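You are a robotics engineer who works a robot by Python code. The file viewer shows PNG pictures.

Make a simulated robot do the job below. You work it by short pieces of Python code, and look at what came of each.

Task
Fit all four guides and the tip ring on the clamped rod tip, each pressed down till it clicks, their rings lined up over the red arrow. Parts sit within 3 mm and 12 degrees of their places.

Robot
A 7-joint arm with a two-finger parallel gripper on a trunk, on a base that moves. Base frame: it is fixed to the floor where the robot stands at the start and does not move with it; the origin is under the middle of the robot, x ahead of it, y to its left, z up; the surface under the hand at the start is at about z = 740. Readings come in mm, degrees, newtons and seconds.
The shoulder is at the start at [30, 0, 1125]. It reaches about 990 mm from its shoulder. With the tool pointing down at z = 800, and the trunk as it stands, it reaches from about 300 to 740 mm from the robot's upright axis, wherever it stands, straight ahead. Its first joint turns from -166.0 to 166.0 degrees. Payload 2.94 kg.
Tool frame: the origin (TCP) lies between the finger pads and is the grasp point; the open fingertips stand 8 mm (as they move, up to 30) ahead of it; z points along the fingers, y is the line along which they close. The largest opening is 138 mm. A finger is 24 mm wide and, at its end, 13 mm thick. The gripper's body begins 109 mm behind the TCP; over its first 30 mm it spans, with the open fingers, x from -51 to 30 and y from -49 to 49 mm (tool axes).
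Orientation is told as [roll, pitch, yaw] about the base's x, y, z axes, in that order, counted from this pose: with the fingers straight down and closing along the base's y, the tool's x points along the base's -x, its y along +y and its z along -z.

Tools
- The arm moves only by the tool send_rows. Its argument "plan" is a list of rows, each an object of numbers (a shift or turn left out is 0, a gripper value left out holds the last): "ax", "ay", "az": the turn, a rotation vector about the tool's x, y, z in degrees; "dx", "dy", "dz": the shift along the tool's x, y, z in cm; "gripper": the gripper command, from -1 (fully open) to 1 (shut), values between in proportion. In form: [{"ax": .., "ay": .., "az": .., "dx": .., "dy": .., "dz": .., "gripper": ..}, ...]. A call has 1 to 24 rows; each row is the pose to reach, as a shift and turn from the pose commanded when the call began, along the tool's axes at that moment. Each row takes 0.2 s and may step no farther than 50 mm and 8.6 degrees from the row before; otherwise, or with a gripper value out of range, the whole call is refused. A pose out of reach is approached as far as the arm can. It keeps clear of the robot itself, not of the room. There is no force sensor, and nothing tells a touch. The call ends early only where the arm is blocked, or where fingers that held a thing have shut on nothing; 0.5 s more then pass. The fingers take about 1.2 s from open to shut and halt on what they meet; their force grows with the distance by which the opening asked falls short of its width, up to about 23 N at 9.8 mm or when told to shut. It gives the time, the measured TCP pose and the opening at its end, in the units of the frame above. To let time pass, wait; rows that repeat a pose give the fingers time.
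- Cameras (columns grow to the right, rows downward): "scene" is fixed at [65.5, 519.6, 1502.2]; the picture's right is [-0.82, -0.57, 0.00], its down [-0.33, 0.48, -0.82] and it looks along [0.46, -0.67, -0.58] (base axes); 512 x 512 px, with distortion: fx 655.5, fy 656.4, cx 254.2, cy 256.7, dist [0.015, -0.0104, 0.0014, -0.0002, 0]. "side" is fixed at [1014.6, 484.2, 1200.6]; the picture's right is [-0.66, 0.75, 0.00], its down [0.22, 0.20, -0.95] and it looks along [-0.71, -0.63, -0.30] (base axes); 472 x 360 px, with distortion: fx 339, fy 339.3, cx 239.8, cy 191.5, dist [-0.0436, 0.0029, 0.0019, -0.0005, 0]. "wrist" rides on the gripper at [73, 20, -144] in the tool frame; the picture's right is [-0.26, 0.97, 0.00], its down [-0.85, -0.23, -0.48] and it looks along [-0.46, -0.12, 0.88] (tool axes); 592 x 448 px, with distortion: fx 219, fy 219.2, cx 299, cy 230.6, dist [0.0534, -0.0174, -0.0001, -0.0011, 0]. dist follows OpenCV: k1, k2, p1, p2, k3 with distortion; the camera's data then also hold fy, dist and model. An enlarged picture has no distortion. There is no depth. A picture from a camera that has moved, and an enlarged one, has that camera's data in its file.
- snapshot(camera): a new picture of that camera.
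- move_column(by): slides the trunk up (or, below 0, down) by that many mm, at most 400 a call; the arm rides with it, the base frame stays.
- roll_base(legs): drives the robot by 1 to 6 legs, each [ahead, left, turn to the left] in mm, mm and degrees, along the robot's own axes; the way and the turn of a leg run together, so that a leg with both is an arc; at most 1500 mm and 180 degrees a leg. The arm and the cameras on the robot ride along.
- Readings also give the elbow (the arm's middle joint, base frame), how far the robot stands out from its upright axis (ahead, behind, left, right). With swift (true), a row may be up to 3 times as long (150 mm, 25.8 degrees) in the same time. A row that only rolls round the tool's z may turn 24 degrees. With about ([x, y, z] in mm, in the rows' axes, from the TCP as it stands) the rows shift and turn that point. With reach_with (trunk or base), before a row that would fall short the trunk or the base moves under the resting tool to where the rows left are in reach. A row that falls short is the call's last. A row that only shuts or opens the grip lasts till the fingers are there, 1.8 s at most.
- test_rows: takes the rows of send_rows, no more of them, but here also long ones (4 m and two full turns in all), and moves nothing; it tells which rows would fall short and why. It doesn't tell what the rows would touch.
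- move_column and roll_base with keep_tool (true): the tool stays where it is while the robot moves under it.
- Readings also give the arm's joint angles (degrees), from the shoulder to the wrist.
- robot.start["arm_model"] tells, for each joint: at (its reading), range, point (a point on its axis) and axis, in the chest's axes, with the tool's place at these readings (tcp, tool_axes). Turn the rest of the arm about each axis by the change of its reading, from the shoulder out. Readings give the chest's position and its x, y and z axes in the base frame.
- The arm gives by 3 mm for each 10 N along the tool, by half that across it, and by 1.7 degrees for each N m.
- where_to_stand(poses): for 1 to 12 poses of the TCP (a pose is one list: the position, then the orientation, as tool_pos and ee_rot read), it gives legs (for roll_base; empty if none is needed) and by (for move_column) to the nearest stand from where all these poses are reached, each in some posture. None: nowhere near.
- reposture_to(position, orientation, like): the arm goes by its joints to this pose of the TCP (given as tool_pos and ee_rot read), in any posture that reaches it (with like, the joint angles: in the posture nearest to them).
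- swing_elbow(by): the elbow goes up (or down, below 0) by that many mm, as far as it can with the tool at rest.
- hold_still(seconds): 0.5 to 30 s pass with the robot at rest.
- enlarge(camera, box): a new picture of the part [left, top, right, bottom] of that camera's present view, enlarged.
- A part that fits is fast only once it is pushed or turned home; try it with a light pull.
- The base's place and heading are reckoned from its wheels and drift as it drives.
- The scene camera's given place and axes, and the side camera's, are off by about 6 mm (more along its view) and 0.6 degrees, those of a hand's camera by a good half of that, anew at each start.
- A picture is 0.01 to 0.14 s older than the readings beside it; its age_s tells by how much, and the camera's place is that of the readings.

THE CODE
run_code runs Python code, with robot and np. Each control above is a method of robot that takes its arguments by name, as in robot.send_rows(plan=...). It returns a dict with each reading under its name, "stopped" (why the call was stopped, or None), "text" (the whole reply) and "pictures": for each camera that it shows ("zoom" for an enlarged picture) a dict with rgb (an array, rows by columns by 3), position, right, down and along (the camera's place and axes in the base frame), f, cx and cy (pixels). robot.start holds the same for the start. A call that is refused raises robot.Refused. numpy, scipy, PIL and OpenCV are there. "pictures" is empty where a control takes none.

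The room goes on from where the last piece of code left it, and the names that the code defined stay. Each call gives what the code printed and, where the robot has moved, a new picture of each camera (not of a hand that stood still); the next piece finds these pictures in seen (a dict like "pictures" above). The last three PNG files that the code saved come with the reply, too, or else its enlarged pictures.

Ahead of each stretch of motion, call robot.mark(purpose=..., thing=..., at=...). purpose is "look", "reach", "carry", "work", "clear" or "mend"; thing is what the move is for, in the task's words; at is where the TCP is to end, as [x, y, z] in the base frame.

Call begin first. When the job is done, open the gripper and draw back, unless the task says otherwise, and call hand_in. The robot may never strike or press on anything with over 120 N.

Request:
begin()

```text
The code runs in /workdir/runs/start0.
t: 0.0
tool_pos: [430.6, -50.5, 1171.3]
ee_rot: [0.0, 0.0, 0.0]
width: 137.9
joint angles: [-22.8, 3.6, -31.6, 98.8, 1.9, 78.2, -9.1]
elbow: [86.0, 3.8, 1482.8]
trunk travel left (down, up): [-345.0, 109.0]
robot x, y, heading: [2.6, 1.0, -0.1]
stands out: [481.0, 283.0, 283.0, 283.0]
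chest position: [1.4, 0.1, 1123.9]
chest axes: [[1.0, 0.0, 0.0], [0.0, 1.0, 0.0], [0.0, 0.0, 1.0]]
at 0 s; pictures: scene, wrist, side
```

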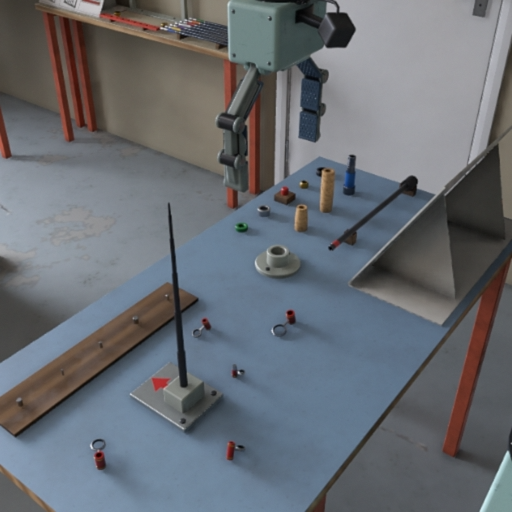

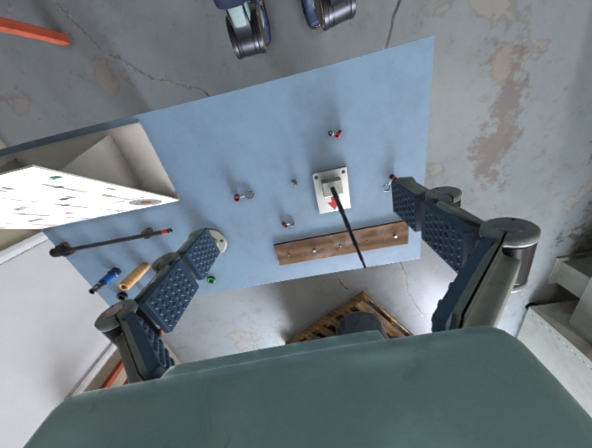

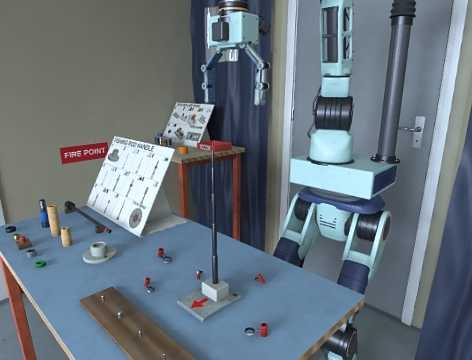

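```python
print({k:v for k,v in robot.start.items() if k!='pictures'})
for k,p in robot.start['pictures'].items():
    print(k,{a:b for a,b in p.items() if a!='rgb'})
from PIL import Image
def save(p,name):
    Image.fromarray(np.asarray(p['rgb']).astype(np.uint8)).save(name)
def zoom(cam,box,name=None):
    r=robot.enlarge(camera=cam,box=[int(b) for b in box])
    p=r['pictures']['zoom']
    if name: save(p,name)
    return p
z1=zoom('scene',[70,280,310,500],'a.png')
z2=zoom('side',[130,220,290,350],'b.png')
z3=zoom('wrist',[220,110,420,280],'c.png')
print({a:b for a,b in z1.items() if a!='rgb'},z1['rgb'].shape)
```

```text
{'stopped': None, 'text': 't: 0.0\ntool_pos: [430.6, -50.5, 1171.3]\nee_rot: [0.0, 0.0, 0.0]\nwidth: 137.9\njoint angles: [-22.8, 3.6, -31.6, 98.8, 1.9, 78.2, -9.1]\nelbow: [86.0, 3.8, 1482.8]\ntrunk travel left (down, up): [-345.0, 109.0]\nrobot x, y, heading: [2.6, 1.0, -0.1]\nstands out: [481.0, 283.0, 283.0, 283.0]\nchest position: [1.4, 0.1, 1123.9]\nchest axes: [[1.0, 0.0, 0.0], [0.0, 1.0, 0.0], [0.0, 0.0, 1.0]]', 't': 0.0, 'tool_pos': [430.6, -50.5, 1171.3], 'ee_rot': [0.0, 0.0, 0.0], 'width': 137.9, 'joint angles': [-22.8, 3.6, -31.6, 98.8, 1.9, 78.2, -9.1], 'elbow': [86.0, 3.8, 1482.8], 'trunk travel left (down, up)': [-345.0, 109.0], 'robot x, y, heading': [2.6, 1.0, -0.1], 'stands out': [481.0, 283.0, 283.0, 283.0], 'chest position': [1.4, 0.1, 1123.9], 'chest axes': [[1.0, 0.0, 0.0], [0.0, 1.0, 0.0], [0.0, 0.0, 1.0]], 'arm_model': {'at': [-22.81, 3.58, -31.59, 98.77, 1.91, 78.18, -9.12], 'range': [[-164.0, 164.0], [-84.0, 118.0], [-147.0, 147.0], [2.0, 147.0], [-164.0, 164.0], [-115.0, 115.0], [-172.0, 172.0]], 'point': [[30.0, 0.0, -140.0], [30.0, 0.0, 0.0], [36.2, 2.6, 107.8], [84.5, 3.5, 357.5], [199.8, -13.9, 368.0], [429.8, -50.8, 319.3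], [429.8, -50.8, 249.3]], 'axis': [[0.0, 0.0, -1.0], [-0.3877, 0.9218, 0.0], [0.0575, 0.0242, 0.9981], [0.1517, 0.9879, -0.0327], [0.9664, -0.1552, -0.2047], [0.1585, 0.9874, 0.0], [0.0001, -0.0001, -1.0]], 'slides': [False, False, False, False, False, False, False], 'tcp': [429.8, -50.8, 47.3], 'tool_axes': [[-1.0, 0.0, -0.0001], [0.0, 1.0, -0.0001], [0.0001, -0.0001, -1.0]]}}
scene {'position': array([  65.5,  519.6, 1502.2]), 'right': array([-0.8245, -0.5659,  0.    ]), 'down': array([-0.3269,  0.4762, -0.8163]), 'along': array([ 0.462 , -0.673 , -0.5776]), 'f': 655.5, 'cx': 254.2, 'cy': 256.7, 'fy': 656.4, 'dist': array([ 0.015 , -0.0104,  0.0014, -0.0002,  0.    ]), 'model': 'radial', 'age_s': 0.052}
wrist {'position': array([ 356.7,  -31.1, 1314.8]), 'right': array([0.262 , 0.9651, 0.0014]), 'down': array([ 0.8481, -0.2309,  0.4768]), 'along': array([ 0.4605, -0.1238, -0.879 ]), 'f': 219.0, 'cx': 299.0, 'cy': 230.6, 'fy': 219.2, 'dist': array([ 0.0534, -0.0174, -0.0001, -0.0011,  0.    ]), 'model': 'radial', 'age_s': 0.045}
side {'position': array([1014.6,  484.2, 1200.6]), 'right': array([-0.6636,  0.7481,  0.    ]), 'down': array([ 0.2226,  0.1974, -0.9547]), 'along': array([-0.7142, -0.6335, -0.2975]), 'f': 339.0, 'cx': 239.8, 'cy': 191.5, 'fy': 339.3, 'dist': array([-0.0436,  0.0029,  0.0019, -0.0005,  0.    ]), 'model': 'radial', 'age_s': 0.046}
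{'position': array([  65.5,  519.6, 1502.2]), 'right': array([-0.8245, -0.5659,  0.    ]), 'down': array([-0.3269,  0.4762, -0.8163]), 'along': array([ 0.462 , -0.673 , -0.5776]), 'f': 1400.1, 'cx': 392.8, 'cy': -27.4, 'age_s': 0.052} (512, 512, 3)
at 0 s; pictures: a.png, b.png, c.png
```

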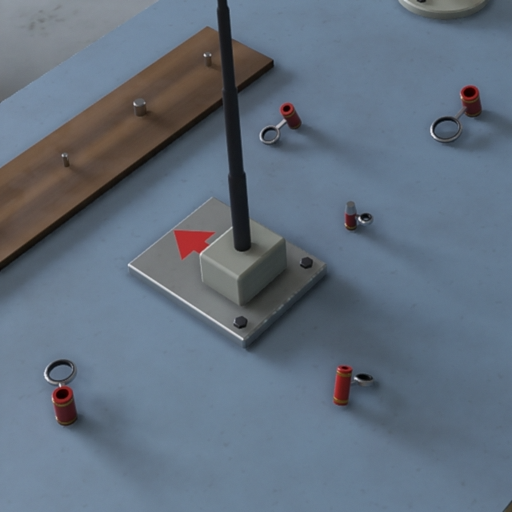

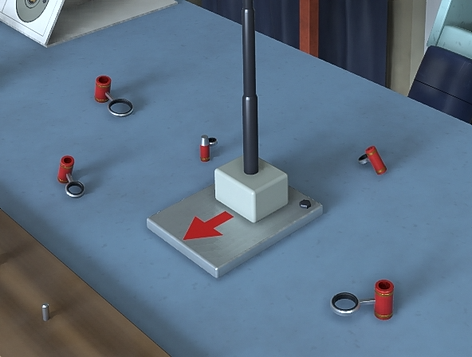

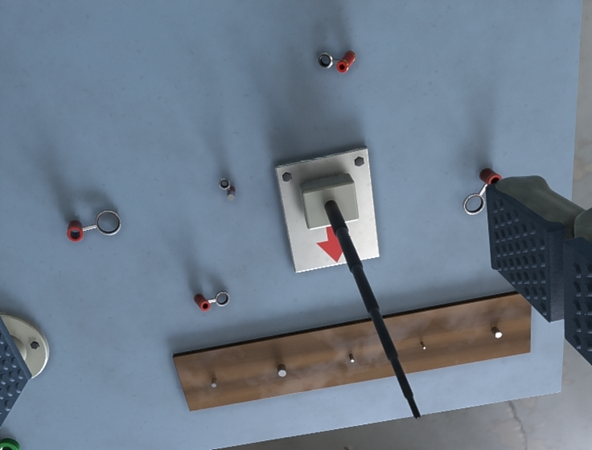

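```python
import cv2
P0=robot.start['pictures']
def proj(p,X):
    X=np.atleast_2d(np.asarray(X,float))-p['position']
    x=X@p['right']/(X@p['along']); y=X@p['down']/(X@p['along'])
    if 'dist' in p:
        k1,k2,p1,p2,k3=p['dist']; r2=x*x+y*y; s=1+k1*r2+k2*r2**2+k3*r2**3
        x,y=x*s+2*p1*x*y+p2*(r2+2*x*x), y*s+p1*(r2+2*y*y)+2*p2*x*y
    return np.stack([p['cx']+p['f']*x,p['cy']+p.get('fy',p['f'])*y],1)
def ray(p,uv):
    u,v=uv
    if 'dist' in p:
        K=np.array([[p['f'],0,p['cx']],[0,p.get('fy',p['f']),p['cy']],[0,0,1]])
        x,y=cv2.undistortPoints(np.array([[[u,v]]],float),K,np.array(p['dist']))[0,0]
    else:
        x,y=(u-p['cx'])/p['f'],(v-p['cy'])/p.get('fy',p['f'])
    d=p['along']+x*p['right']+y*p['down']
    return np.array(p['position']),d/np.linalg.norm(d)
def onz(p,uv,z):
    o,d=ray(p,uv); return o+d*(z-o[2])/d[2]
def tri(obs):
    A=np.zeros((3,3));b=np.zeros(3);R=[]
    for p,uv in obs:
        o,d=ray(p,uv);M=np.eye(3)-np.outer(d,d);A+=M;b+=M@o;R.append((o,M))
    X=np.linalg.solve(A,b)
    return X,[round(float(np.linalg.norm(M@(X-o))),1) for o,M in R]
parts={'A':[(64,394),(384,286),(489,177)],'B':[(470,93),(104,80),(75,232)],'C':[(287,109),(67,160),(205,305)],'D':[(344,370),(371,150),(343,67)],'T':[(351,205),(204,137),(230,195)]}
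PP={}
for k,v in parts.items():
    X,e=tri(list(zip([z1,z2,z3],v)));PP[k]=X;print(k,X.round(1),e)
print('tip',tri([(P0['scene'],(169,203)),(P0['side'],(213,141)),(z3,(417,416))]))
print('base',tri([(z1,(242,246)),(z2,(251,171)),(z3,(331,207))]))
Z={}
for cam,h in [('scene',24),('side',18),('wrist',16)]:
    ims=[]
    for k in PP:
        u,v=proj(P0[cam],PP[k]-[0,0,10])[0]
        p=zoom(cam,[u-h,v-h,u+h,v+h]);Z[cam,k]=p
        print(cam,k,p['rgb'].shape,p['f'])
        ims.append(p['rgb'])
    ims.append(ims[0]*0)
    Image.fromarray(np.vstack([np.hstack(ims[:3]),np.hstack(ims[3:])])).save(cam+'.png')
```

```text
A [568.3 158.1 755.9] [2.9, 5.0, 5.2]
B [ 514.1 -247.5  757.3] [3.2, 7.5, 4.7]
C [ 626.7 -146.1  757.1] [3.0, 7.5, 4.6]
D [433.   39.6 756.6] [2.3, 5.7, 3.9]
T [518.8 -87.5 756.3] [2.7, 7.0, 4.9]
tip (array([ 547.11269087,    3.11472106, 1093.05426081]), [3.4, 5.0, 1.8])
base (array([548.66091333,   3.89957873, 773.97250979]), [2.5, 5.9, 3.7])
scene A (512, 512, 3) 7005.3
scene B (512, 512, 3) 6993.5
scene C (512, 512, 3) 6993.5
scene D (512, 512, 3) 7005.3
scene T (512, 512, 3) 7005.3
side A (357, 472, 3) 3298.9
side B (357, 472, 3) 3339.4
side C (357, 472, 3) 3315.0
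side D (357, 472, 3) 3339.4
side T (357, 472, 3) 3339.4
wrist A (450, 592, 3) 3109.5
wrist B (450, 592, 3) 3093.5
wrist C (450, 592, 3) 3093.5
wrist D (450, 592, 3) 3150.4
wrist T (450, 592, 3) 3101.5
at 0 s; pictures: scene.png, side.png, wrist.png
```

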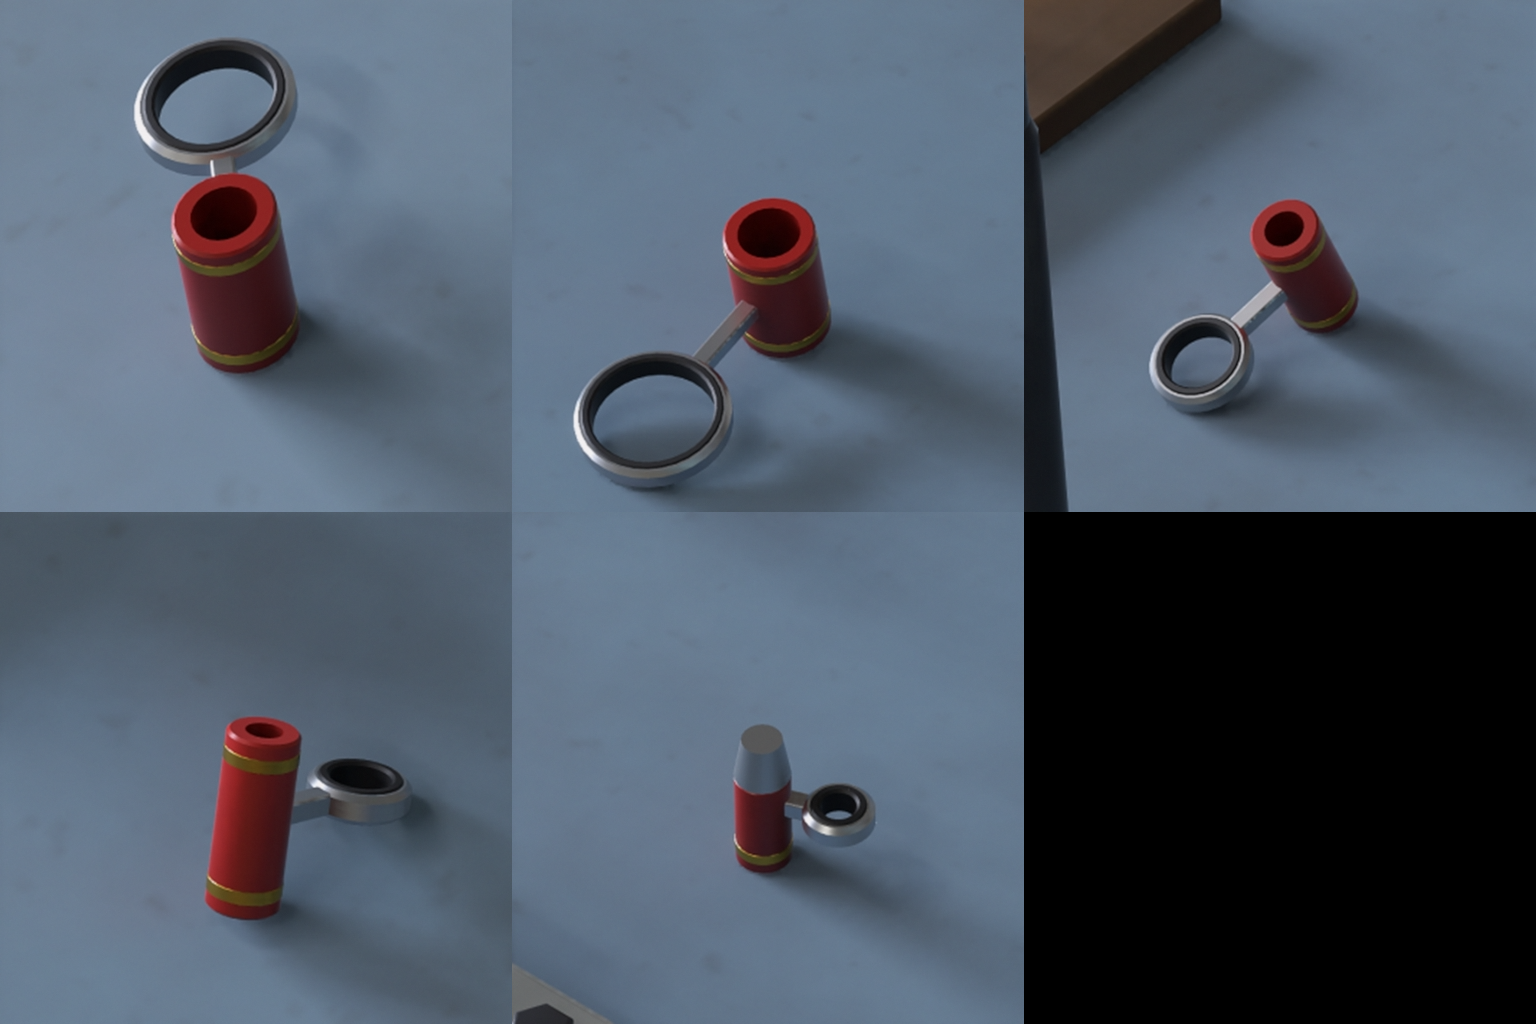

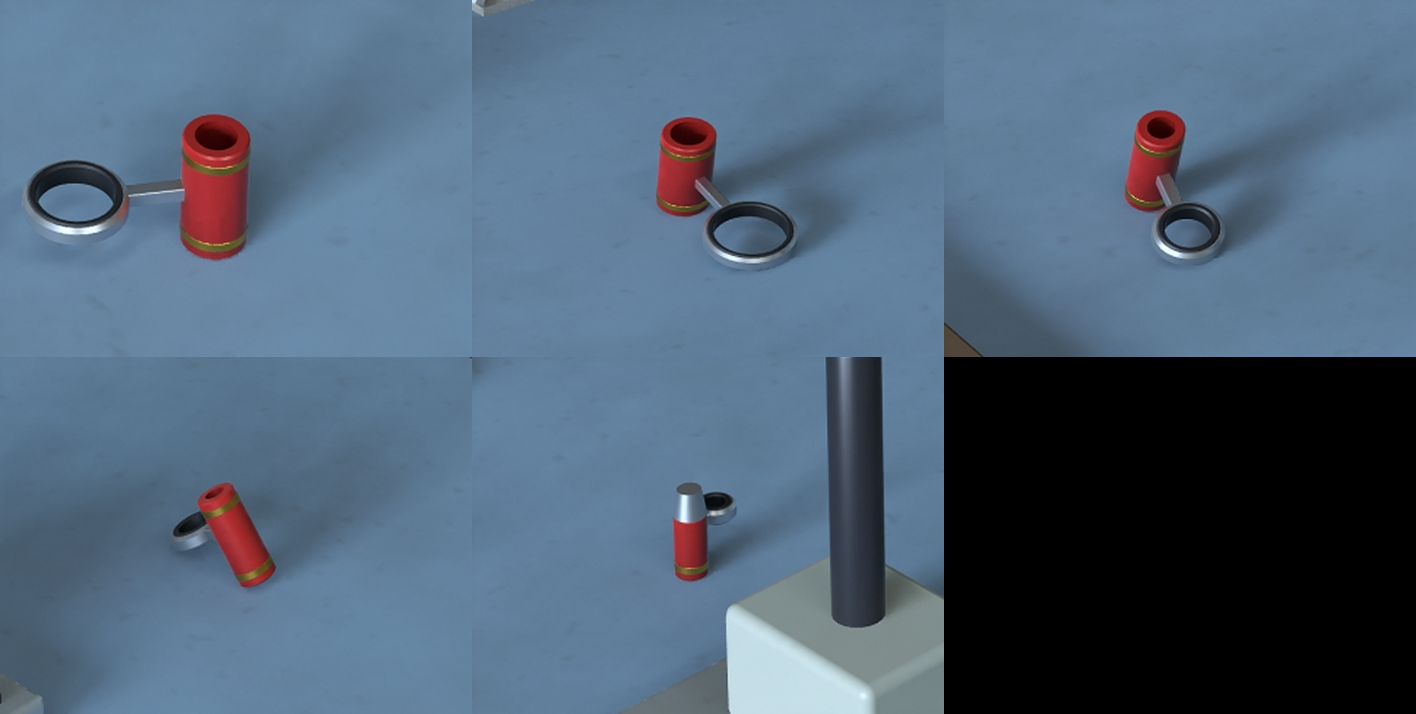

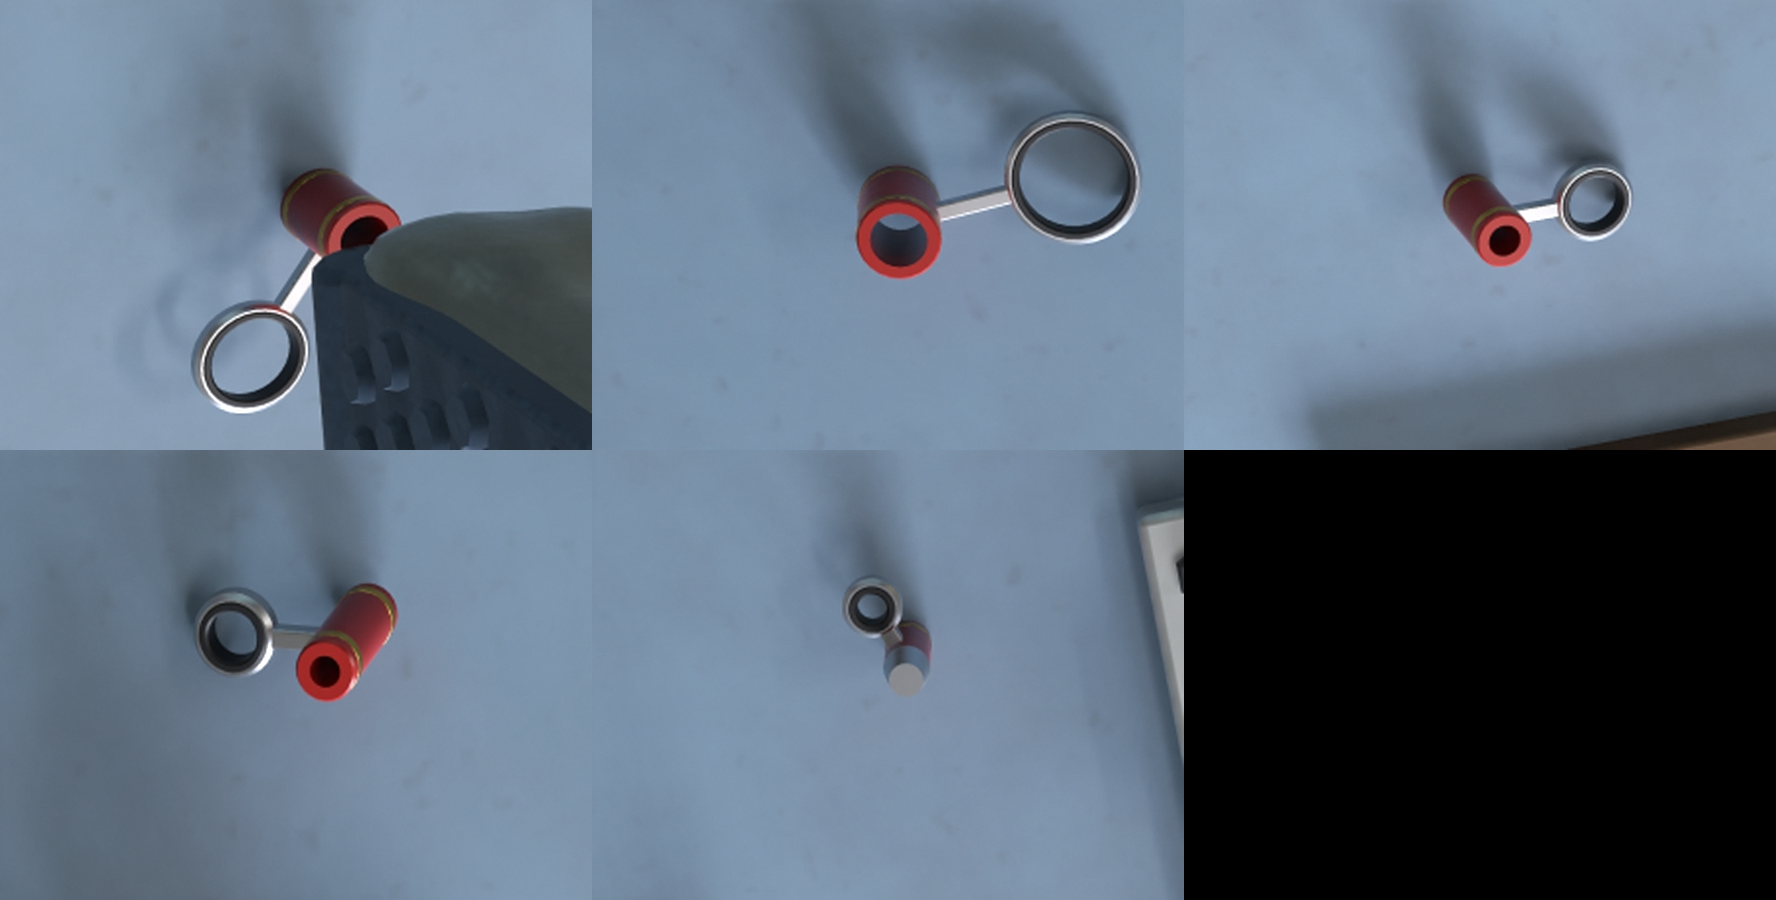

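```python
for cam,h in [('scene',26),('side',22)]:
    ims=[]
    for z in [780,840,900,960,1020,1075]:
        u,v=proj(P0[cam],[548,3.5,z])[0]
        p=zoom(cam,[u-h,v-h,u+h,v+h]);Z[cam,z]=p
        ims.append(p['rgb'])
    Image.fromarray(np.vstack([np.hstack(ims[:3]),np.hstack(ims[3:])])).save(cam+'.png')
a=zoom('side',[80,130,180,240]);b=zoom('side',[155,95,225,155]);c=zoom('wrist',[305,160,360,220]);Z['wrist','plate']=c
im=np.zeros((357+450,944,3),np.uint8);im[:a['rgb'].shape[0],:472]=a['rgb'][:, :472];im[:b['rgb'].shape[0],472:]=b['rgb'];im[357:357+c['rgb'].shape[0],:592]=c['rgb']
Image.fromarray(im).save('c.png')
```

```text
at 0 s; pictures: scene.png, side.png, c.png
```

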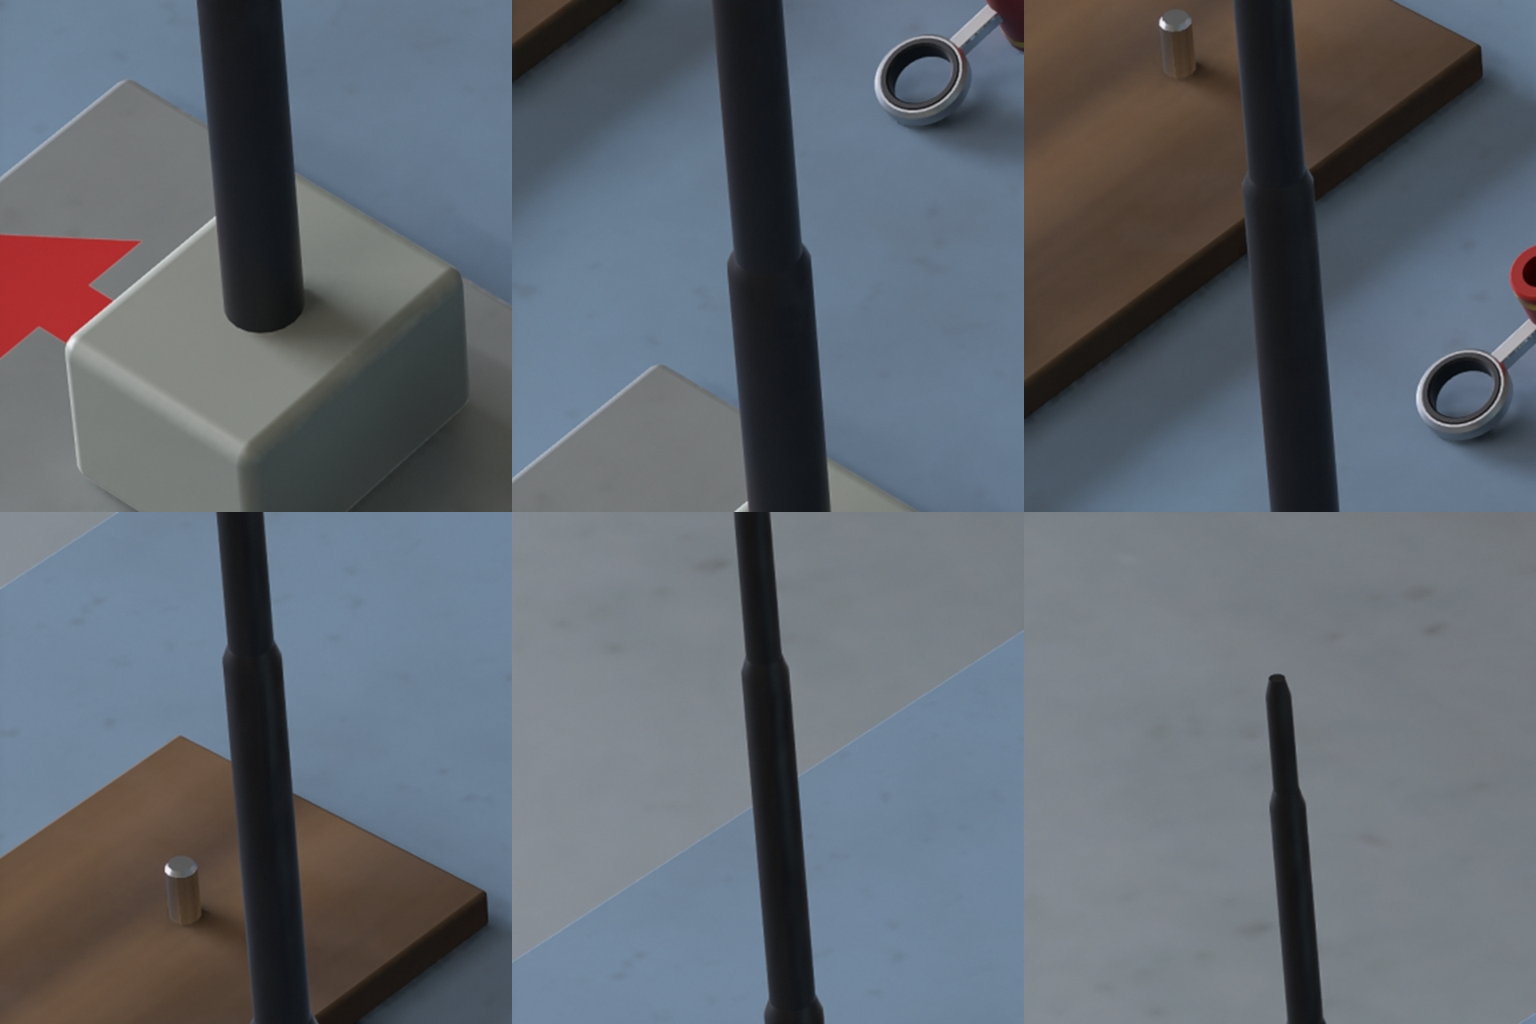

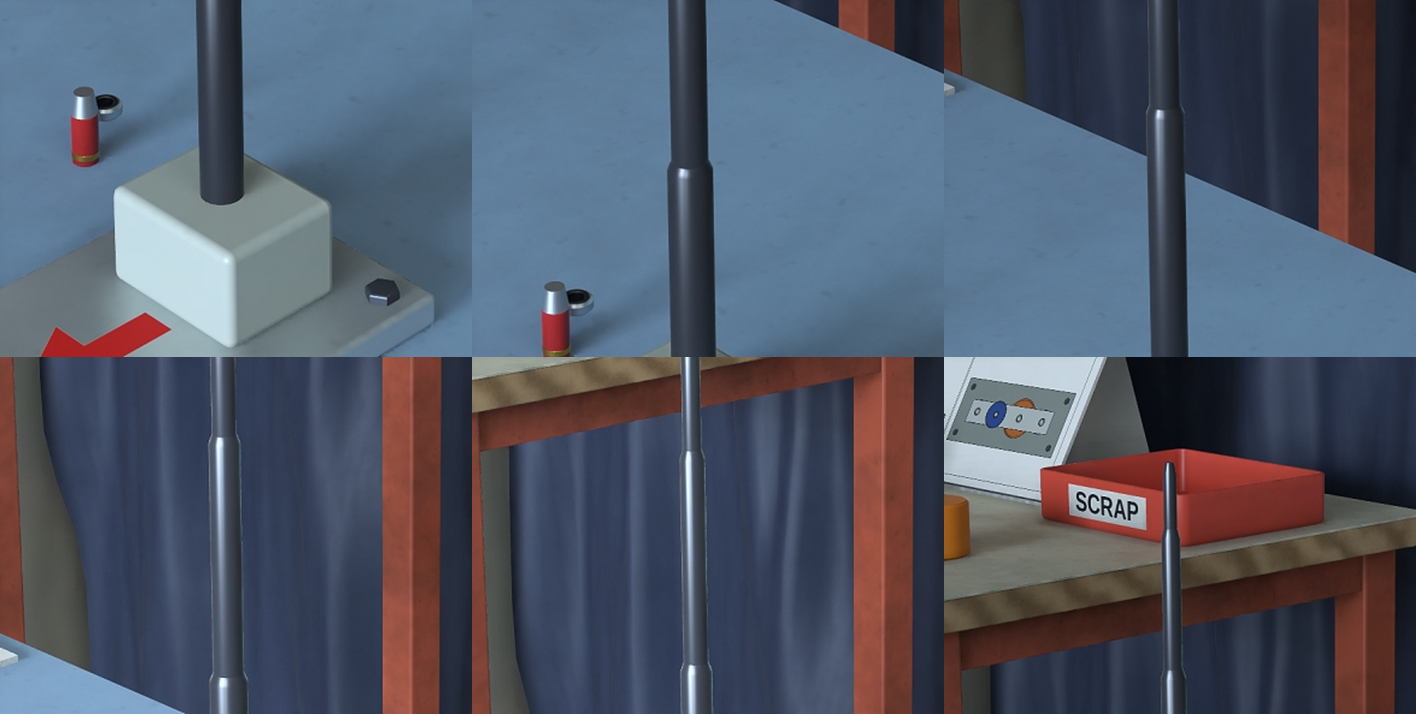

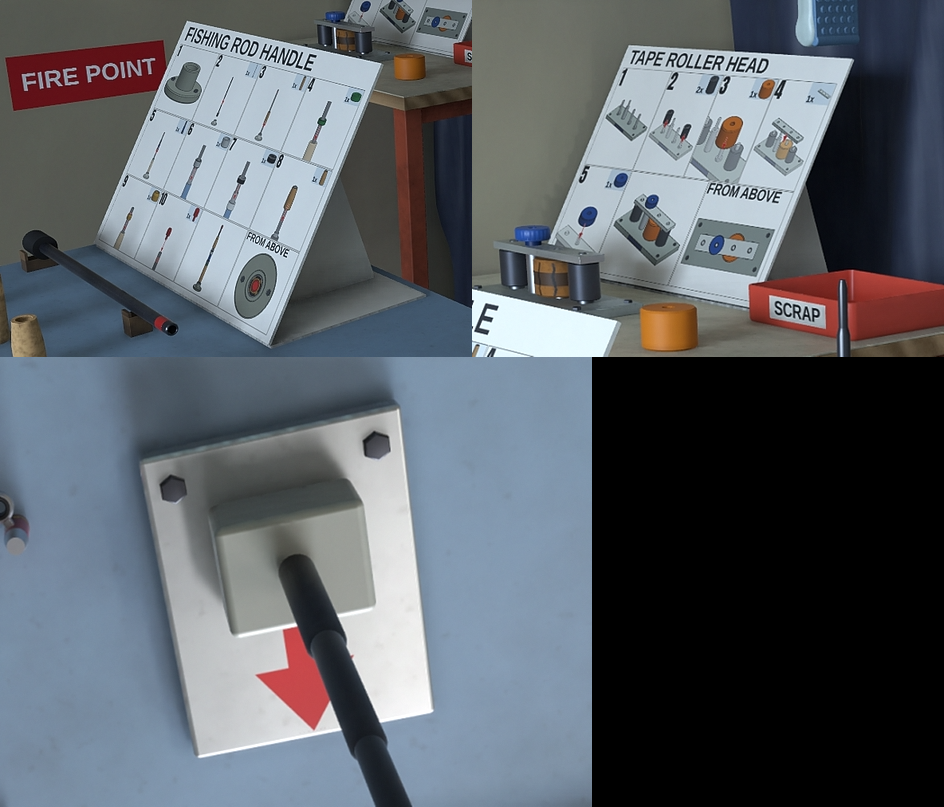

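```python
from scipy.spatial.transform import Rotation as Rot
R0=np.diag([-1.,1,-1])
def Rof(e): return Rot.from_euler('xyz',e,degrees=True).as_matrix()@R0
def eof(R): return Rot.from_matrix(R@R0).as_euler('xyz',degrees=True)
def grid(ims,name,n=3):
    H=max(i.shape[0] for i in ims);W=max(i.shape[1] for i in ims)
    rows=(len(ims)+n-1)//n
    im=np.zeros((H*rows,W*min(n,len(ims)),3),np.uint8)
    for j,i in enumerate(ims): im[j//n*H:j//n*H+i.shape[0],j%n*W:j%n*W+i.shape[1]]=i
    Image.fromarray(im).save(name)
p0=np.array(robot.start['tool_pos']);Rs=Rof(robot.start['ee_rot'])
for cam,h in [('scene',40),('side',25),('wrist',45)]:
    ims=[]
    for s in (1,-1):
        u,v=proj(P0[cam],p0+Rs@[0,72*s,-20])[0]
        p=zoom(cam,[u-h,v-h,u+h,v+h]);Z[cam,'f',s]=p;ims.append(p['rgb'])
    if cam=='side':
        p=zoom(cam,[160,0,310,113]);Z[cam,'hand']=p;ims.append(p['rgb'])
    if cam=='scene':
        p=zoom(cam,[180,0,380,200]);Z[cam,'hand']=p;ims.append(p['rgb'])
    grid(ims,cam+'.png')
r=robot.snapshot(camera='side');print(r['text'])
```

```text
taken
at 0 s; pictures: scene.png, side.png, wrist.png
```

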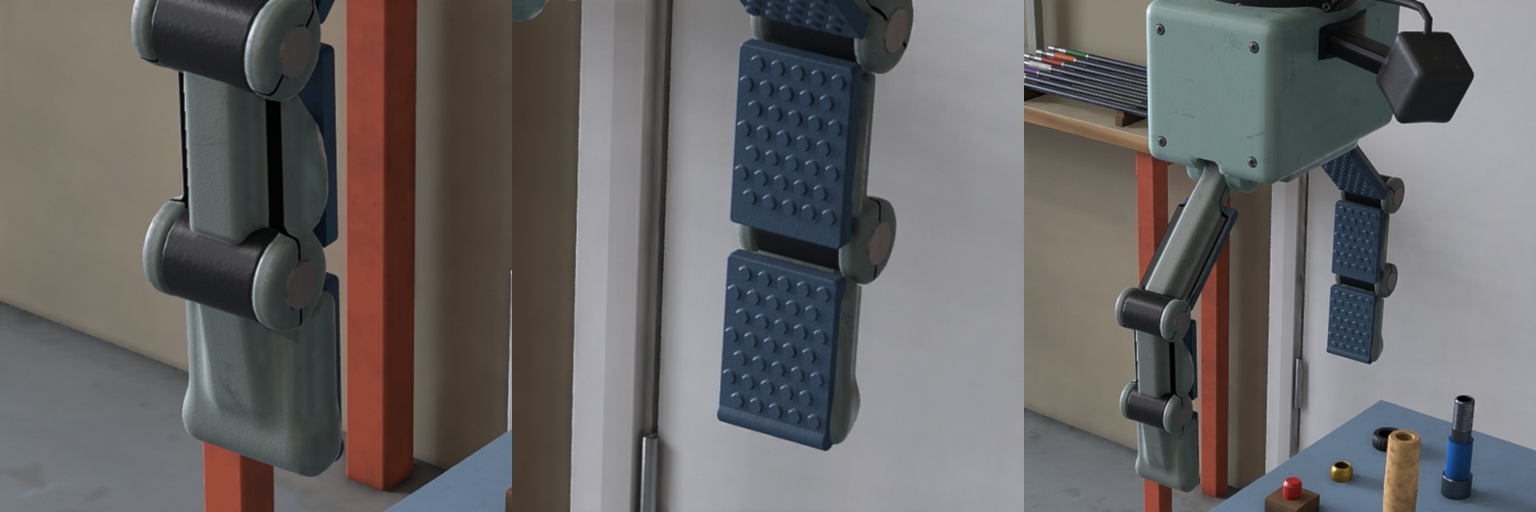

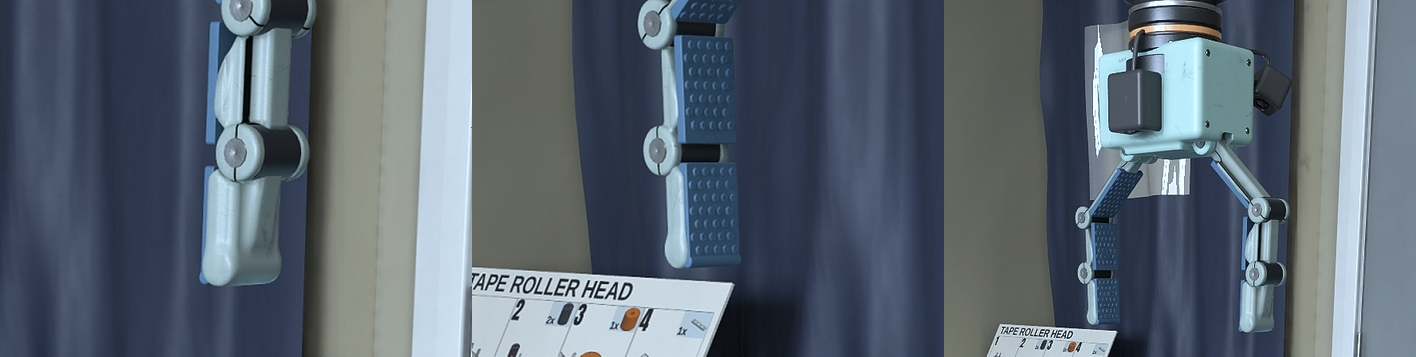

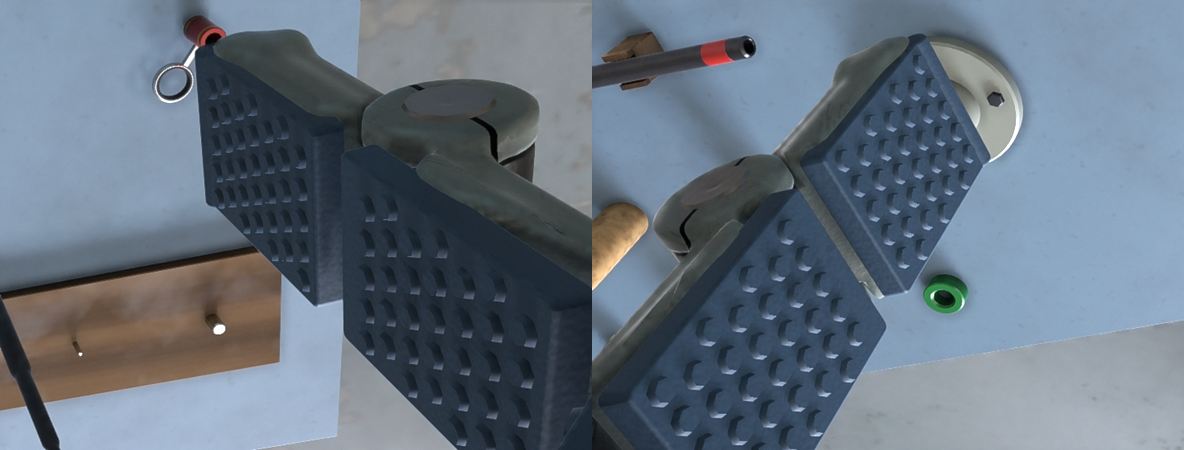

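```python
from scipy.optimize import least_squares
CAL={c:np.zeros(6) for c in ['scene','side','wrist']}
def cor(p,cam,cal=None):
    c=(cal or CAL)[cam];Rc=np.stack([p['right'],p['down'],p['along']],1)
    U,_,Vt=np.linalg.svd(Rc);Rc=U@Vt
    q=dict(p);q['position']=p['position']+Rc@c[:3];R2=Rc@Rot.from_rotvec(np.radians(c[3:])).as_matrix()
    q['right'],q['down'],q['along']=R2.T;return q
OBS=[]
def ob(n,cam,p,uv,s=1.5): OBS.append((n,cam,{k:v for k,v in p.items() if k!='rgb'},np.array(uv,float),s))
D_={'scene':{'A':[(225,213),(216,97)],'B':[(258,233),(141,411)],'C':[(261,229),(177,357)],'D':[(263,219),(361,263)],'T':[(250,227),(326,291)]},
'side':{'A':[(215,133),(74,192)],'B':[(217,131),(279,228)],'C':[(217,127),(245,227)],'D':[(215,136),None],'T':[(217,132),(245,143)]},
'wrist':{'A':[(364,235),(252,359)],'B':[(307,240),(481,181)],'C':[(320,241),(411,204)],'D':[(325,222),(231,187)],'T':[(313,229),(279,159)]}}
for cam in D_:
    for k,(a,b) in D_[cam].items():
        ob(k+'top',cam,Z[cam,k],a)
        if b: ob(k+'ring',cam,Z[cam,k],b,2)
ob('tip','scene',Z['scene',1075],(253,166));ob('tip','side',Z['side',1075],(226,107));ob('tip','wrist',z3,(417.5,416.5),1)
ob('pad1','scene',Z['scene','f',-1],(218,256),3);ob('pad1','side',Z['side','f',-1],(216,170),3);ob('pad1','wrist',Z['wrist','f',-1],(316,290),3)
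ob('pad2','scene',Z['scene','f',-1],(326,281),3);ob('pad2','side',Z['side','f',-1],(264,166),3);ob('pad2','wrist',Z['wrist','f',-1],(228,160),3)
ob('bolt','side',Z['side',780],(382,286));ob('bolt','wrist',Z['wrist','plate'],(377,89));ob('bolt','scene',z1,(240,320.5),1)
ob('foot','scene',Z['scene',780],(264,305),2);ob('foot','side',Z['side',780],(222,193),2)
EXTRA=[]
def ba(verbose=True):
    names=sorted({o[0] for o in OBS});cams=list(CAL)
    X0=[tri([(cor(o[2],o[1]),o[3]) for o in OBS if o[0]==n])[0] for n in names]
    def un(x): return {c:x[6*i:6*i+6] for i,c in enumerate(cams)},dict(zip(names,x[18:].reshape(-1,3)))
    def f(x):
        cal,X=un(x);r=[]
        for n,cam,p,uv,s in OBS: r+=list((proj(cor(p,cam,cal),X[n])[0]-uv)/s)
        for c in cams:
            k=.55 if c=='wrist' else 1
            r+=list(cal[c]/(k*np.array([3.5,3.5,6,.35,.35,.35])))
        r+=list((X['tip']-X['foot'])[:2]/.3)
        for e in EXTRA: r+=list(e(X))
        return np.array(r)
    s=least_squares(f,np.r_[np.concatenate([CAL[c] for c in cams]),np.ravel(X0)])
    cal,X=un(s.x);CAL.update(cal)
    sd=np.sqrt(np.diag(np.linalg.inv(s.jac.T@s.jac)))[18:].reshape(-1,3)
    if verbose:
        print('cost',s.cost,{c:v.round(2) for c,v in CAL.items()})
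        for n,e in zip(names,sd): print(n,X[n].round(1),e.round(1))
        print([(o[0],o[1],s.fun[2*i:2*i+2].round(1)) for i,o in enumerate(OBS) if np.abs(s.fun[2*i:2*i+2]).max()>1.5])
    return X
X=ba()
for k in 'ABCDT':
    d=X[k+'ring']-X[k+'top'];print(k,np.degrees(np.arctan2(d[1],d[0])).round(1),np.hypot(*d[:2]).round(1),d[2].round(1))
w=cor(Z['wrist','plate'],'wrist');zz=X['bolt'][2]-4
c=[onz(w,u,zz) for u in [(141,106),(398,50),(433,355),(197,399),(314,373)]];print(np.round(c,1))
for a,b in [(0,3),(1,2)]: d=c[b]-c[a];print(np.degrees(np.arctan2(d[1],d[0])))
d=c[4]-X['foot'];print(np.degrees(np.arctan2(d[1],d[0])))
```

```text
cost 9.238911687103434 {'scene': array([ 1.56, -1.06, -2.69,  0.18, -0.07, -0.22]), 'side': array([ 1.65,  0.47,  1.29, -0.05,  0.14, -0.41]), 'wrist': array([ 0.13,  0.59,  1.75, -0.25, -0.32,  0.03])}
Aring [592.2 141.6 749.1] [2.2 2.  3.6]
Atop [570.1 159.5 759.7] [2.1 2.  3.6]
Bring [ 517.5 -217.6  741.4] [2.3 2.6 4.1]
Btop [ 514.7 -247.9  759.8] [2.3 2.7 4. ]
Cring [ 631.8 -129.5  740.9] [2.5 2.3 3.9]
Ctop [ 626.7 -146.5  758.8] [2.5 2.3 3.9]
Dring [425.9  25.6 742.2] [2.  1.9 3.7]
Dtop [433.   37.7 758.4] [2.  1.9 3.7]
Tring [507.8 -91.  749.4] [2.2 2.1 3.9]
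Ttop [519.5 -87.7 758.8] [2.2 2.1 3.8]
bolt [521.6  39.4 748.3] [2.1 1.9 3.7]
foot [548.1   2.7 774.7] [2.1 1.8 3.7]
pad1 [ 440.5 -123.5 1194.1] [2.  2.1 2.4]
pad2 [ 417.3 -123.9 1194.8] [2.  2.2 2.4]
tip [ 548.1    2.5 1092.7] [2.1 1.8 2.4]
[]
A -39.1 28.4 -10.6
B 84.7 30.5 -18.4
C 73.2 17.7 -17.9
D -120.7 14.0 -16.2
T -164.5 12.1 -9.4
[[506.9 -39.4 744.3]
 [511.5  49.  744.3]
 [625.2  43.  744.3]
 [619.6 -45.3 744.3]
 [620.7  -0.9 744.3]]
-2.9888492267309705
-2.9830991115989525
-2.791703475714358
at 0 s; pictures: none, as the robot has not moved
```

```python
from scipy import ndimage as ndi
def redmask(p,seed):
    a=p['rgb'].astype(float);r,g,b=a[...,0],a[...,1],a[...,2]
    m=(r>1.25*b+2)
    m=ndi.binary_opening(ndi.binary_fill_holes(ndi.binary_closing(m,iterations=2)),iterations=2)
    l,n=ndi.label(m);ys,xs=np.nonzero(m);j=np.argmin((xs-seed[0])**2+(ys-seed[1])**2)
    return l==l[ys[j],xs[j]]
def unit(v): v=np.array(v,float);return v/np.linalg.norm(v)
def circ(c,a,r,n=60):
    u=unit(np.cross(a,[1,.1,0]));v=np.cross(a,u);t=np.linspace(0,2*np.pi,n,endpoint=False)
    return c+r*(np.outer(np.cos(t),u)+np.outer(np.sin(t),v))
def cyl(top,a,r,L,ch=.7): return np.vstack([circ(top,a,r-ch),circ(top-ch*a,a,r),circ(top-(L-ch)*a,a,r),circ(top-L*a,a,r-ch)])
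TH=np.linspace(0,2*np.pi,36,endpoint=False);DIRS=np.stack([np.cos(TH),np.sin(TH)])
G={}
for k in 'BACD':
    V=[]
    for cam in CAL:
        if cam=='wrist' and k=='A': continue
        p=cor(Z[cam,k],cam);m=redmask(p,proj(p,X[k+'top'])[0]);ys,xs=np.nonzero(m)
        V.append((p,(np.stack([xs,ys],1)@DIRS).max(0)+.4))
    def f(x): return np.concatenate([(proj(p,cyl(x[:3],unit([x[3],x[4],1]),x[5],x[6]))@DIRS).max(0)-h for p,h in V])
    s=least_squares(f,np.r_[X[k+'top'],0,0,8,26],loss='soft_l1');x=s.x;a=unit([x[3],x[4],1])
    d=X[k+'ring']-x[:3]
    G[k]=dict(top=x[:3],a=a,r=x[5],L=x[6],c=x[:3]-a*x[6]/2,e=unit(d-a*(a@d)),rr=np.linalg.norm(d-a*(a@d)))
    print(k,x.round(2),'tilt',np.degrees(np.arccos(a[2])).round(1),'dir',np.degrees(np.arctan2(a[1],a[0])).round(1),'rms',s.fun.std().round(2),'low',cyl(x[:3],a,x[5],x[6])[:,2].min().round(1),'ring',G[k]['rr'].round(1),(a@d).round(1),'c',G[k]['c'].round(1))
def rodz(p,uv,xy):
    o,d=ray(p,uv);t=((xy-o[:2])@d[:2])/(d[:2]@d[:2]);return o+t*d
for z,uv in [(840,(218,165)),(900,(222,112)),(960,(224,82)),(1020,(220,99)),(1075,(227,180))]:
    print(rodz(cor(Z['side',z],'side'),uv,X['tip'][:2]).round(1))
for z,rows in [(840,(200,330)),(960,(100,200)),(1020,(100,200)),(1075,(168,172,180,190,220,260,330))]:
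    p=cor(Z['scene',z],'scene')
    for v in rows:
        g=p['rgb'][v].astype(float).mean(1);xs=np.nonzero(g[180:340]<75)[0]+180
        a,b=rodz(p,(xs[0]-.5,v),X['tip'][:2]),rodz(p,(xs[-1]+.5,v),X['tip'][:2]);print(round(a[2],1),np.linalg.norm((a-b)[:2]).round(2))
for k,wd in [('A',66),('B',63),('C',41),('D',37),('T',56)]:
    p=Z['scene',k];print(k,wd/p['f']*((X[k+'top']-p['position'])@p['along']))
```

```text
B [ 5.1504e+02 -2.4793e+02  7.6003e+02  1.0000e-02  2.7000e-01  7.5000e+00
  2.5420e+01] tilt 15.3 dir 87.3 rms 2.05 low 733.7 ring 34.3 -10.0 c [ 514.9 -251.3  747.8]
A [570.52 159.59 760.07   0.     0.     6.56  25.24] tilt 0.1 dir 14.7 rms 0.81 low 734.8 ring 28.2 -10.9 c [570.5 159.6 747.4]
C [ 6.2686e+02 -1.4612e+02  7.5937e+02  1.0000e-02  4.0000e-01  5.6700e+00
  2.5280e+01] tilt 21.9 dir 87.9 rms 1.13 low 734.1 ring 22.9 -10.9 c [ 626.7 -150.8  747.6]
D [ 4.3317e+02  3.7410e+01  7.5864e+02  2.1000e-01 -5.5000e-01  4.9700e+00
  2.4530e+01] tilt 30.6 dir -69.6 rms 0.49 low 735.3 ring 19.1 -9.8 c [431.   43.3 748.1]
[547.9   2.7 844. ]
[547.9   2.8 918.8]
[548.3   2.4 985.1]
[ 548.4    2.3 1040.1]
[ 548.3    2.4 1074.9]
856.1 9.86
830.2 12.22
991.7 5.99
974.9 7.8
1048.3 4.48
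1032.8 6.08
1092.6 2.11
1092.0 2.24
1090.9 2.86
1089.4 3.11
1085.0 3.12
1079.1 3.14
1068.8 4.55
A 8.520178931598824
B 10.38542706356076
C 6.6653722453085384
D 4.878765948566175
T 8.376634623050174
at 0 s; pictures: none, as the robot has not moved
```

```python
np.set_printoptions(suppress=True,precision=2,linewidth=150)
from scipy.spatial.transform import Slerp
CMD={'p':np.array([430.6,-50.7,1171.1]),'R':Rof([0,0,0]),'w':138.}
def gof(w): return float(np.clip(1-2*w/138.,-1,1))
def torows(poses,frm=None):
    f=frm or CMD;rows=[]
    for p,R,w in poses:
        d=f['R'].T@(p-f['p'])/10;a=np.degrees(Rot.from_matrix(f['R'].T@R).as_rotvec())
        r=dict(dx=d[0],dy=d[1],dz=d[2],ax=a[0],ay=a[1],az=a[2])
        if w is not None: r['gripper']=gof(w)
        rows.append({k:float(v) for k,v in r.items()})
    return rows
LOG=[]
def send(poses):
    global LAST
    r=robot.send_rows(plan=torows(poses));LAST=r
    CMD['p'],CMD['R']=np.array(poses[-1][0]),poses[-1][1]
    for q in poses:
        if q[2] is not None: CMD['w']=q[2]
    LOG.append((dict(CMD),{k:v for k,v in r.items() if k!='pictures'}))
    print('t',r['t'],'stopped',r['stopped'],'cmd',CMD['p'],eof(CMD['R']),'| got',r['tool_pos'],r['ee_rot'],'w',r['width'],'\n  j',r['joint angles'],'elbow',r['elbow'],'chest',r['chest position'])
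    if r['stopped']: print(r['text'])
    return r
def bez(C,t):
    C=[np.array(c,float) for c in C]
    while len(C)>1: C=[a*(1-t)+b*t for a,b in zip(C,C[1:])]
    return C[0]
def path(ctrl,R1,w1=None,rspan=(0,1),wspan=(0,1),step=42,astep=7.8,frm=None,ease=True,n=None):
    f=frm or CMD;ts=np.linspace(0,1,401);P=np.array([bez([f['p']]+list(ctrl),t) for t in ts])
    s=np.r_[0,np.cumsum(np.linalg.norm(np.diff(P,axis=0),axis=1))];u=s/s[-1] if s[-1]>1e-6 else ts
    rv=Rot.from_matrix(f['R'].T@R1).as_rotvec();ru=np.clip((u-rspan[0])/(rspan[1]-rspan[0]),0,1)
    c=np.r_[0,np.cumsum(np.maximum(np.diff(s)/step,np.diff(ru)*np.degrees(np.linalg.norm(rv))/astep))]
    N=n or int(np.ceil(c[-1]+(1.6 if ease else 0)))
    v=np.ones(N)
    if ease and N>=4: v[0]=.5;v[-2]=.65;v[-1]=.27
    out=[]
    for q in np.cumsum(v)/v.sum()*c[-1]:
        t=np.interp(q,c,ts);uu=np.interp(t,ts,u)
        w=None if w1 is None else f['w']+(w1-f['w'])*np.clip((uu-wspan[0])/(wspan[1]-wspan[0]),0,1)
        out.append((bez([f['p']]+list(ctrl),t),f['R']@Rot.from_rotvec(rv*np.interp(t,ts,ru)).as_matrix(),w))
    return out
def toolR(a,e,th):
    s,c=np.sin(np.radians(th)),np.cos(np.radians(th));z=-a*c+e*s;x=-(e*c+a*s);return np.stack([x,np.cross(z,x),z],1)
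UP=np.array([0,0,1.]);EA=np.array([np.cos(np.radians(-3)),np.sin(np.radians(-3)),0])
ims=[]
for k in 'BACD':
    g=G[k];R=toolR(g['a'],g['e'],35);print(k,g['e'],eof(R),'z',R[:,2],'y',R[:,1])
    print(robot.test_rows(plan=torows([(g['c']-22*R[:,2],R,None)]))['text'])
    for cam in CAL:
        p=cor(Z[cam,k],cam);im=p['rgb'].copy()
        for u,v in proj(p,cyl(g['top'],g['a'],g['r'],g['L'])): cv2.circle(im,(int(round(u)),int(round(v))),0,(0,255,0))
        ims.append(im[60:400,100:440])
grid(ims,'a.png',6)
R=toolR(UP,EA,35)
print(robot.test_rows(plan=torows([(np.array([535,3,1140.]),R,None),(np.array([535,3,870.]),R,None)]))['text'])
sc,sd=cor(P0['scene'],'scene'),cor(P0['side'],'side')
print('card',tri([(sc,(350,286)),(sd,(141,236))]),tri([(sc,(445,190)),(sd,(173,150))]))
```

```text
B [ 0.07  0.96 -0.26] [ -0.48 -19.71  85.86] z [ 0.03  0.34 -0.94] y [-1.    0.07 -0.01]
every row is in reach
A [ 0.77 -0.64 -0.  ] [ -0.13 -34.93 -39.62] z [ 0.44 -0.37 -0.82] y [ 0.64  0.77 -0.  ]
every row is in reach
C [ 0.22  0.9  -0.37] [ -4.16 -13.47  78.68] z [ 0.12  0.21 -0.97] y [-0.97  0.21 -0.07]
every row is in reach
D [-0.29 -0.86 -0.42] [-17.14  -8.75 -97.9 ] z [-0.31 -0.1  -0.94] y [ 0.94 -0.18 -0.29]
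every row is in reach
every row is in reach
card (array([ 478.05, -407.18,  736.71]), [1.7, 1.7]) (array([ 333.45, -406.8 ,  994.62]), [2.8, 2.8])
at 0 s; pictures: scene, wrist, side
```

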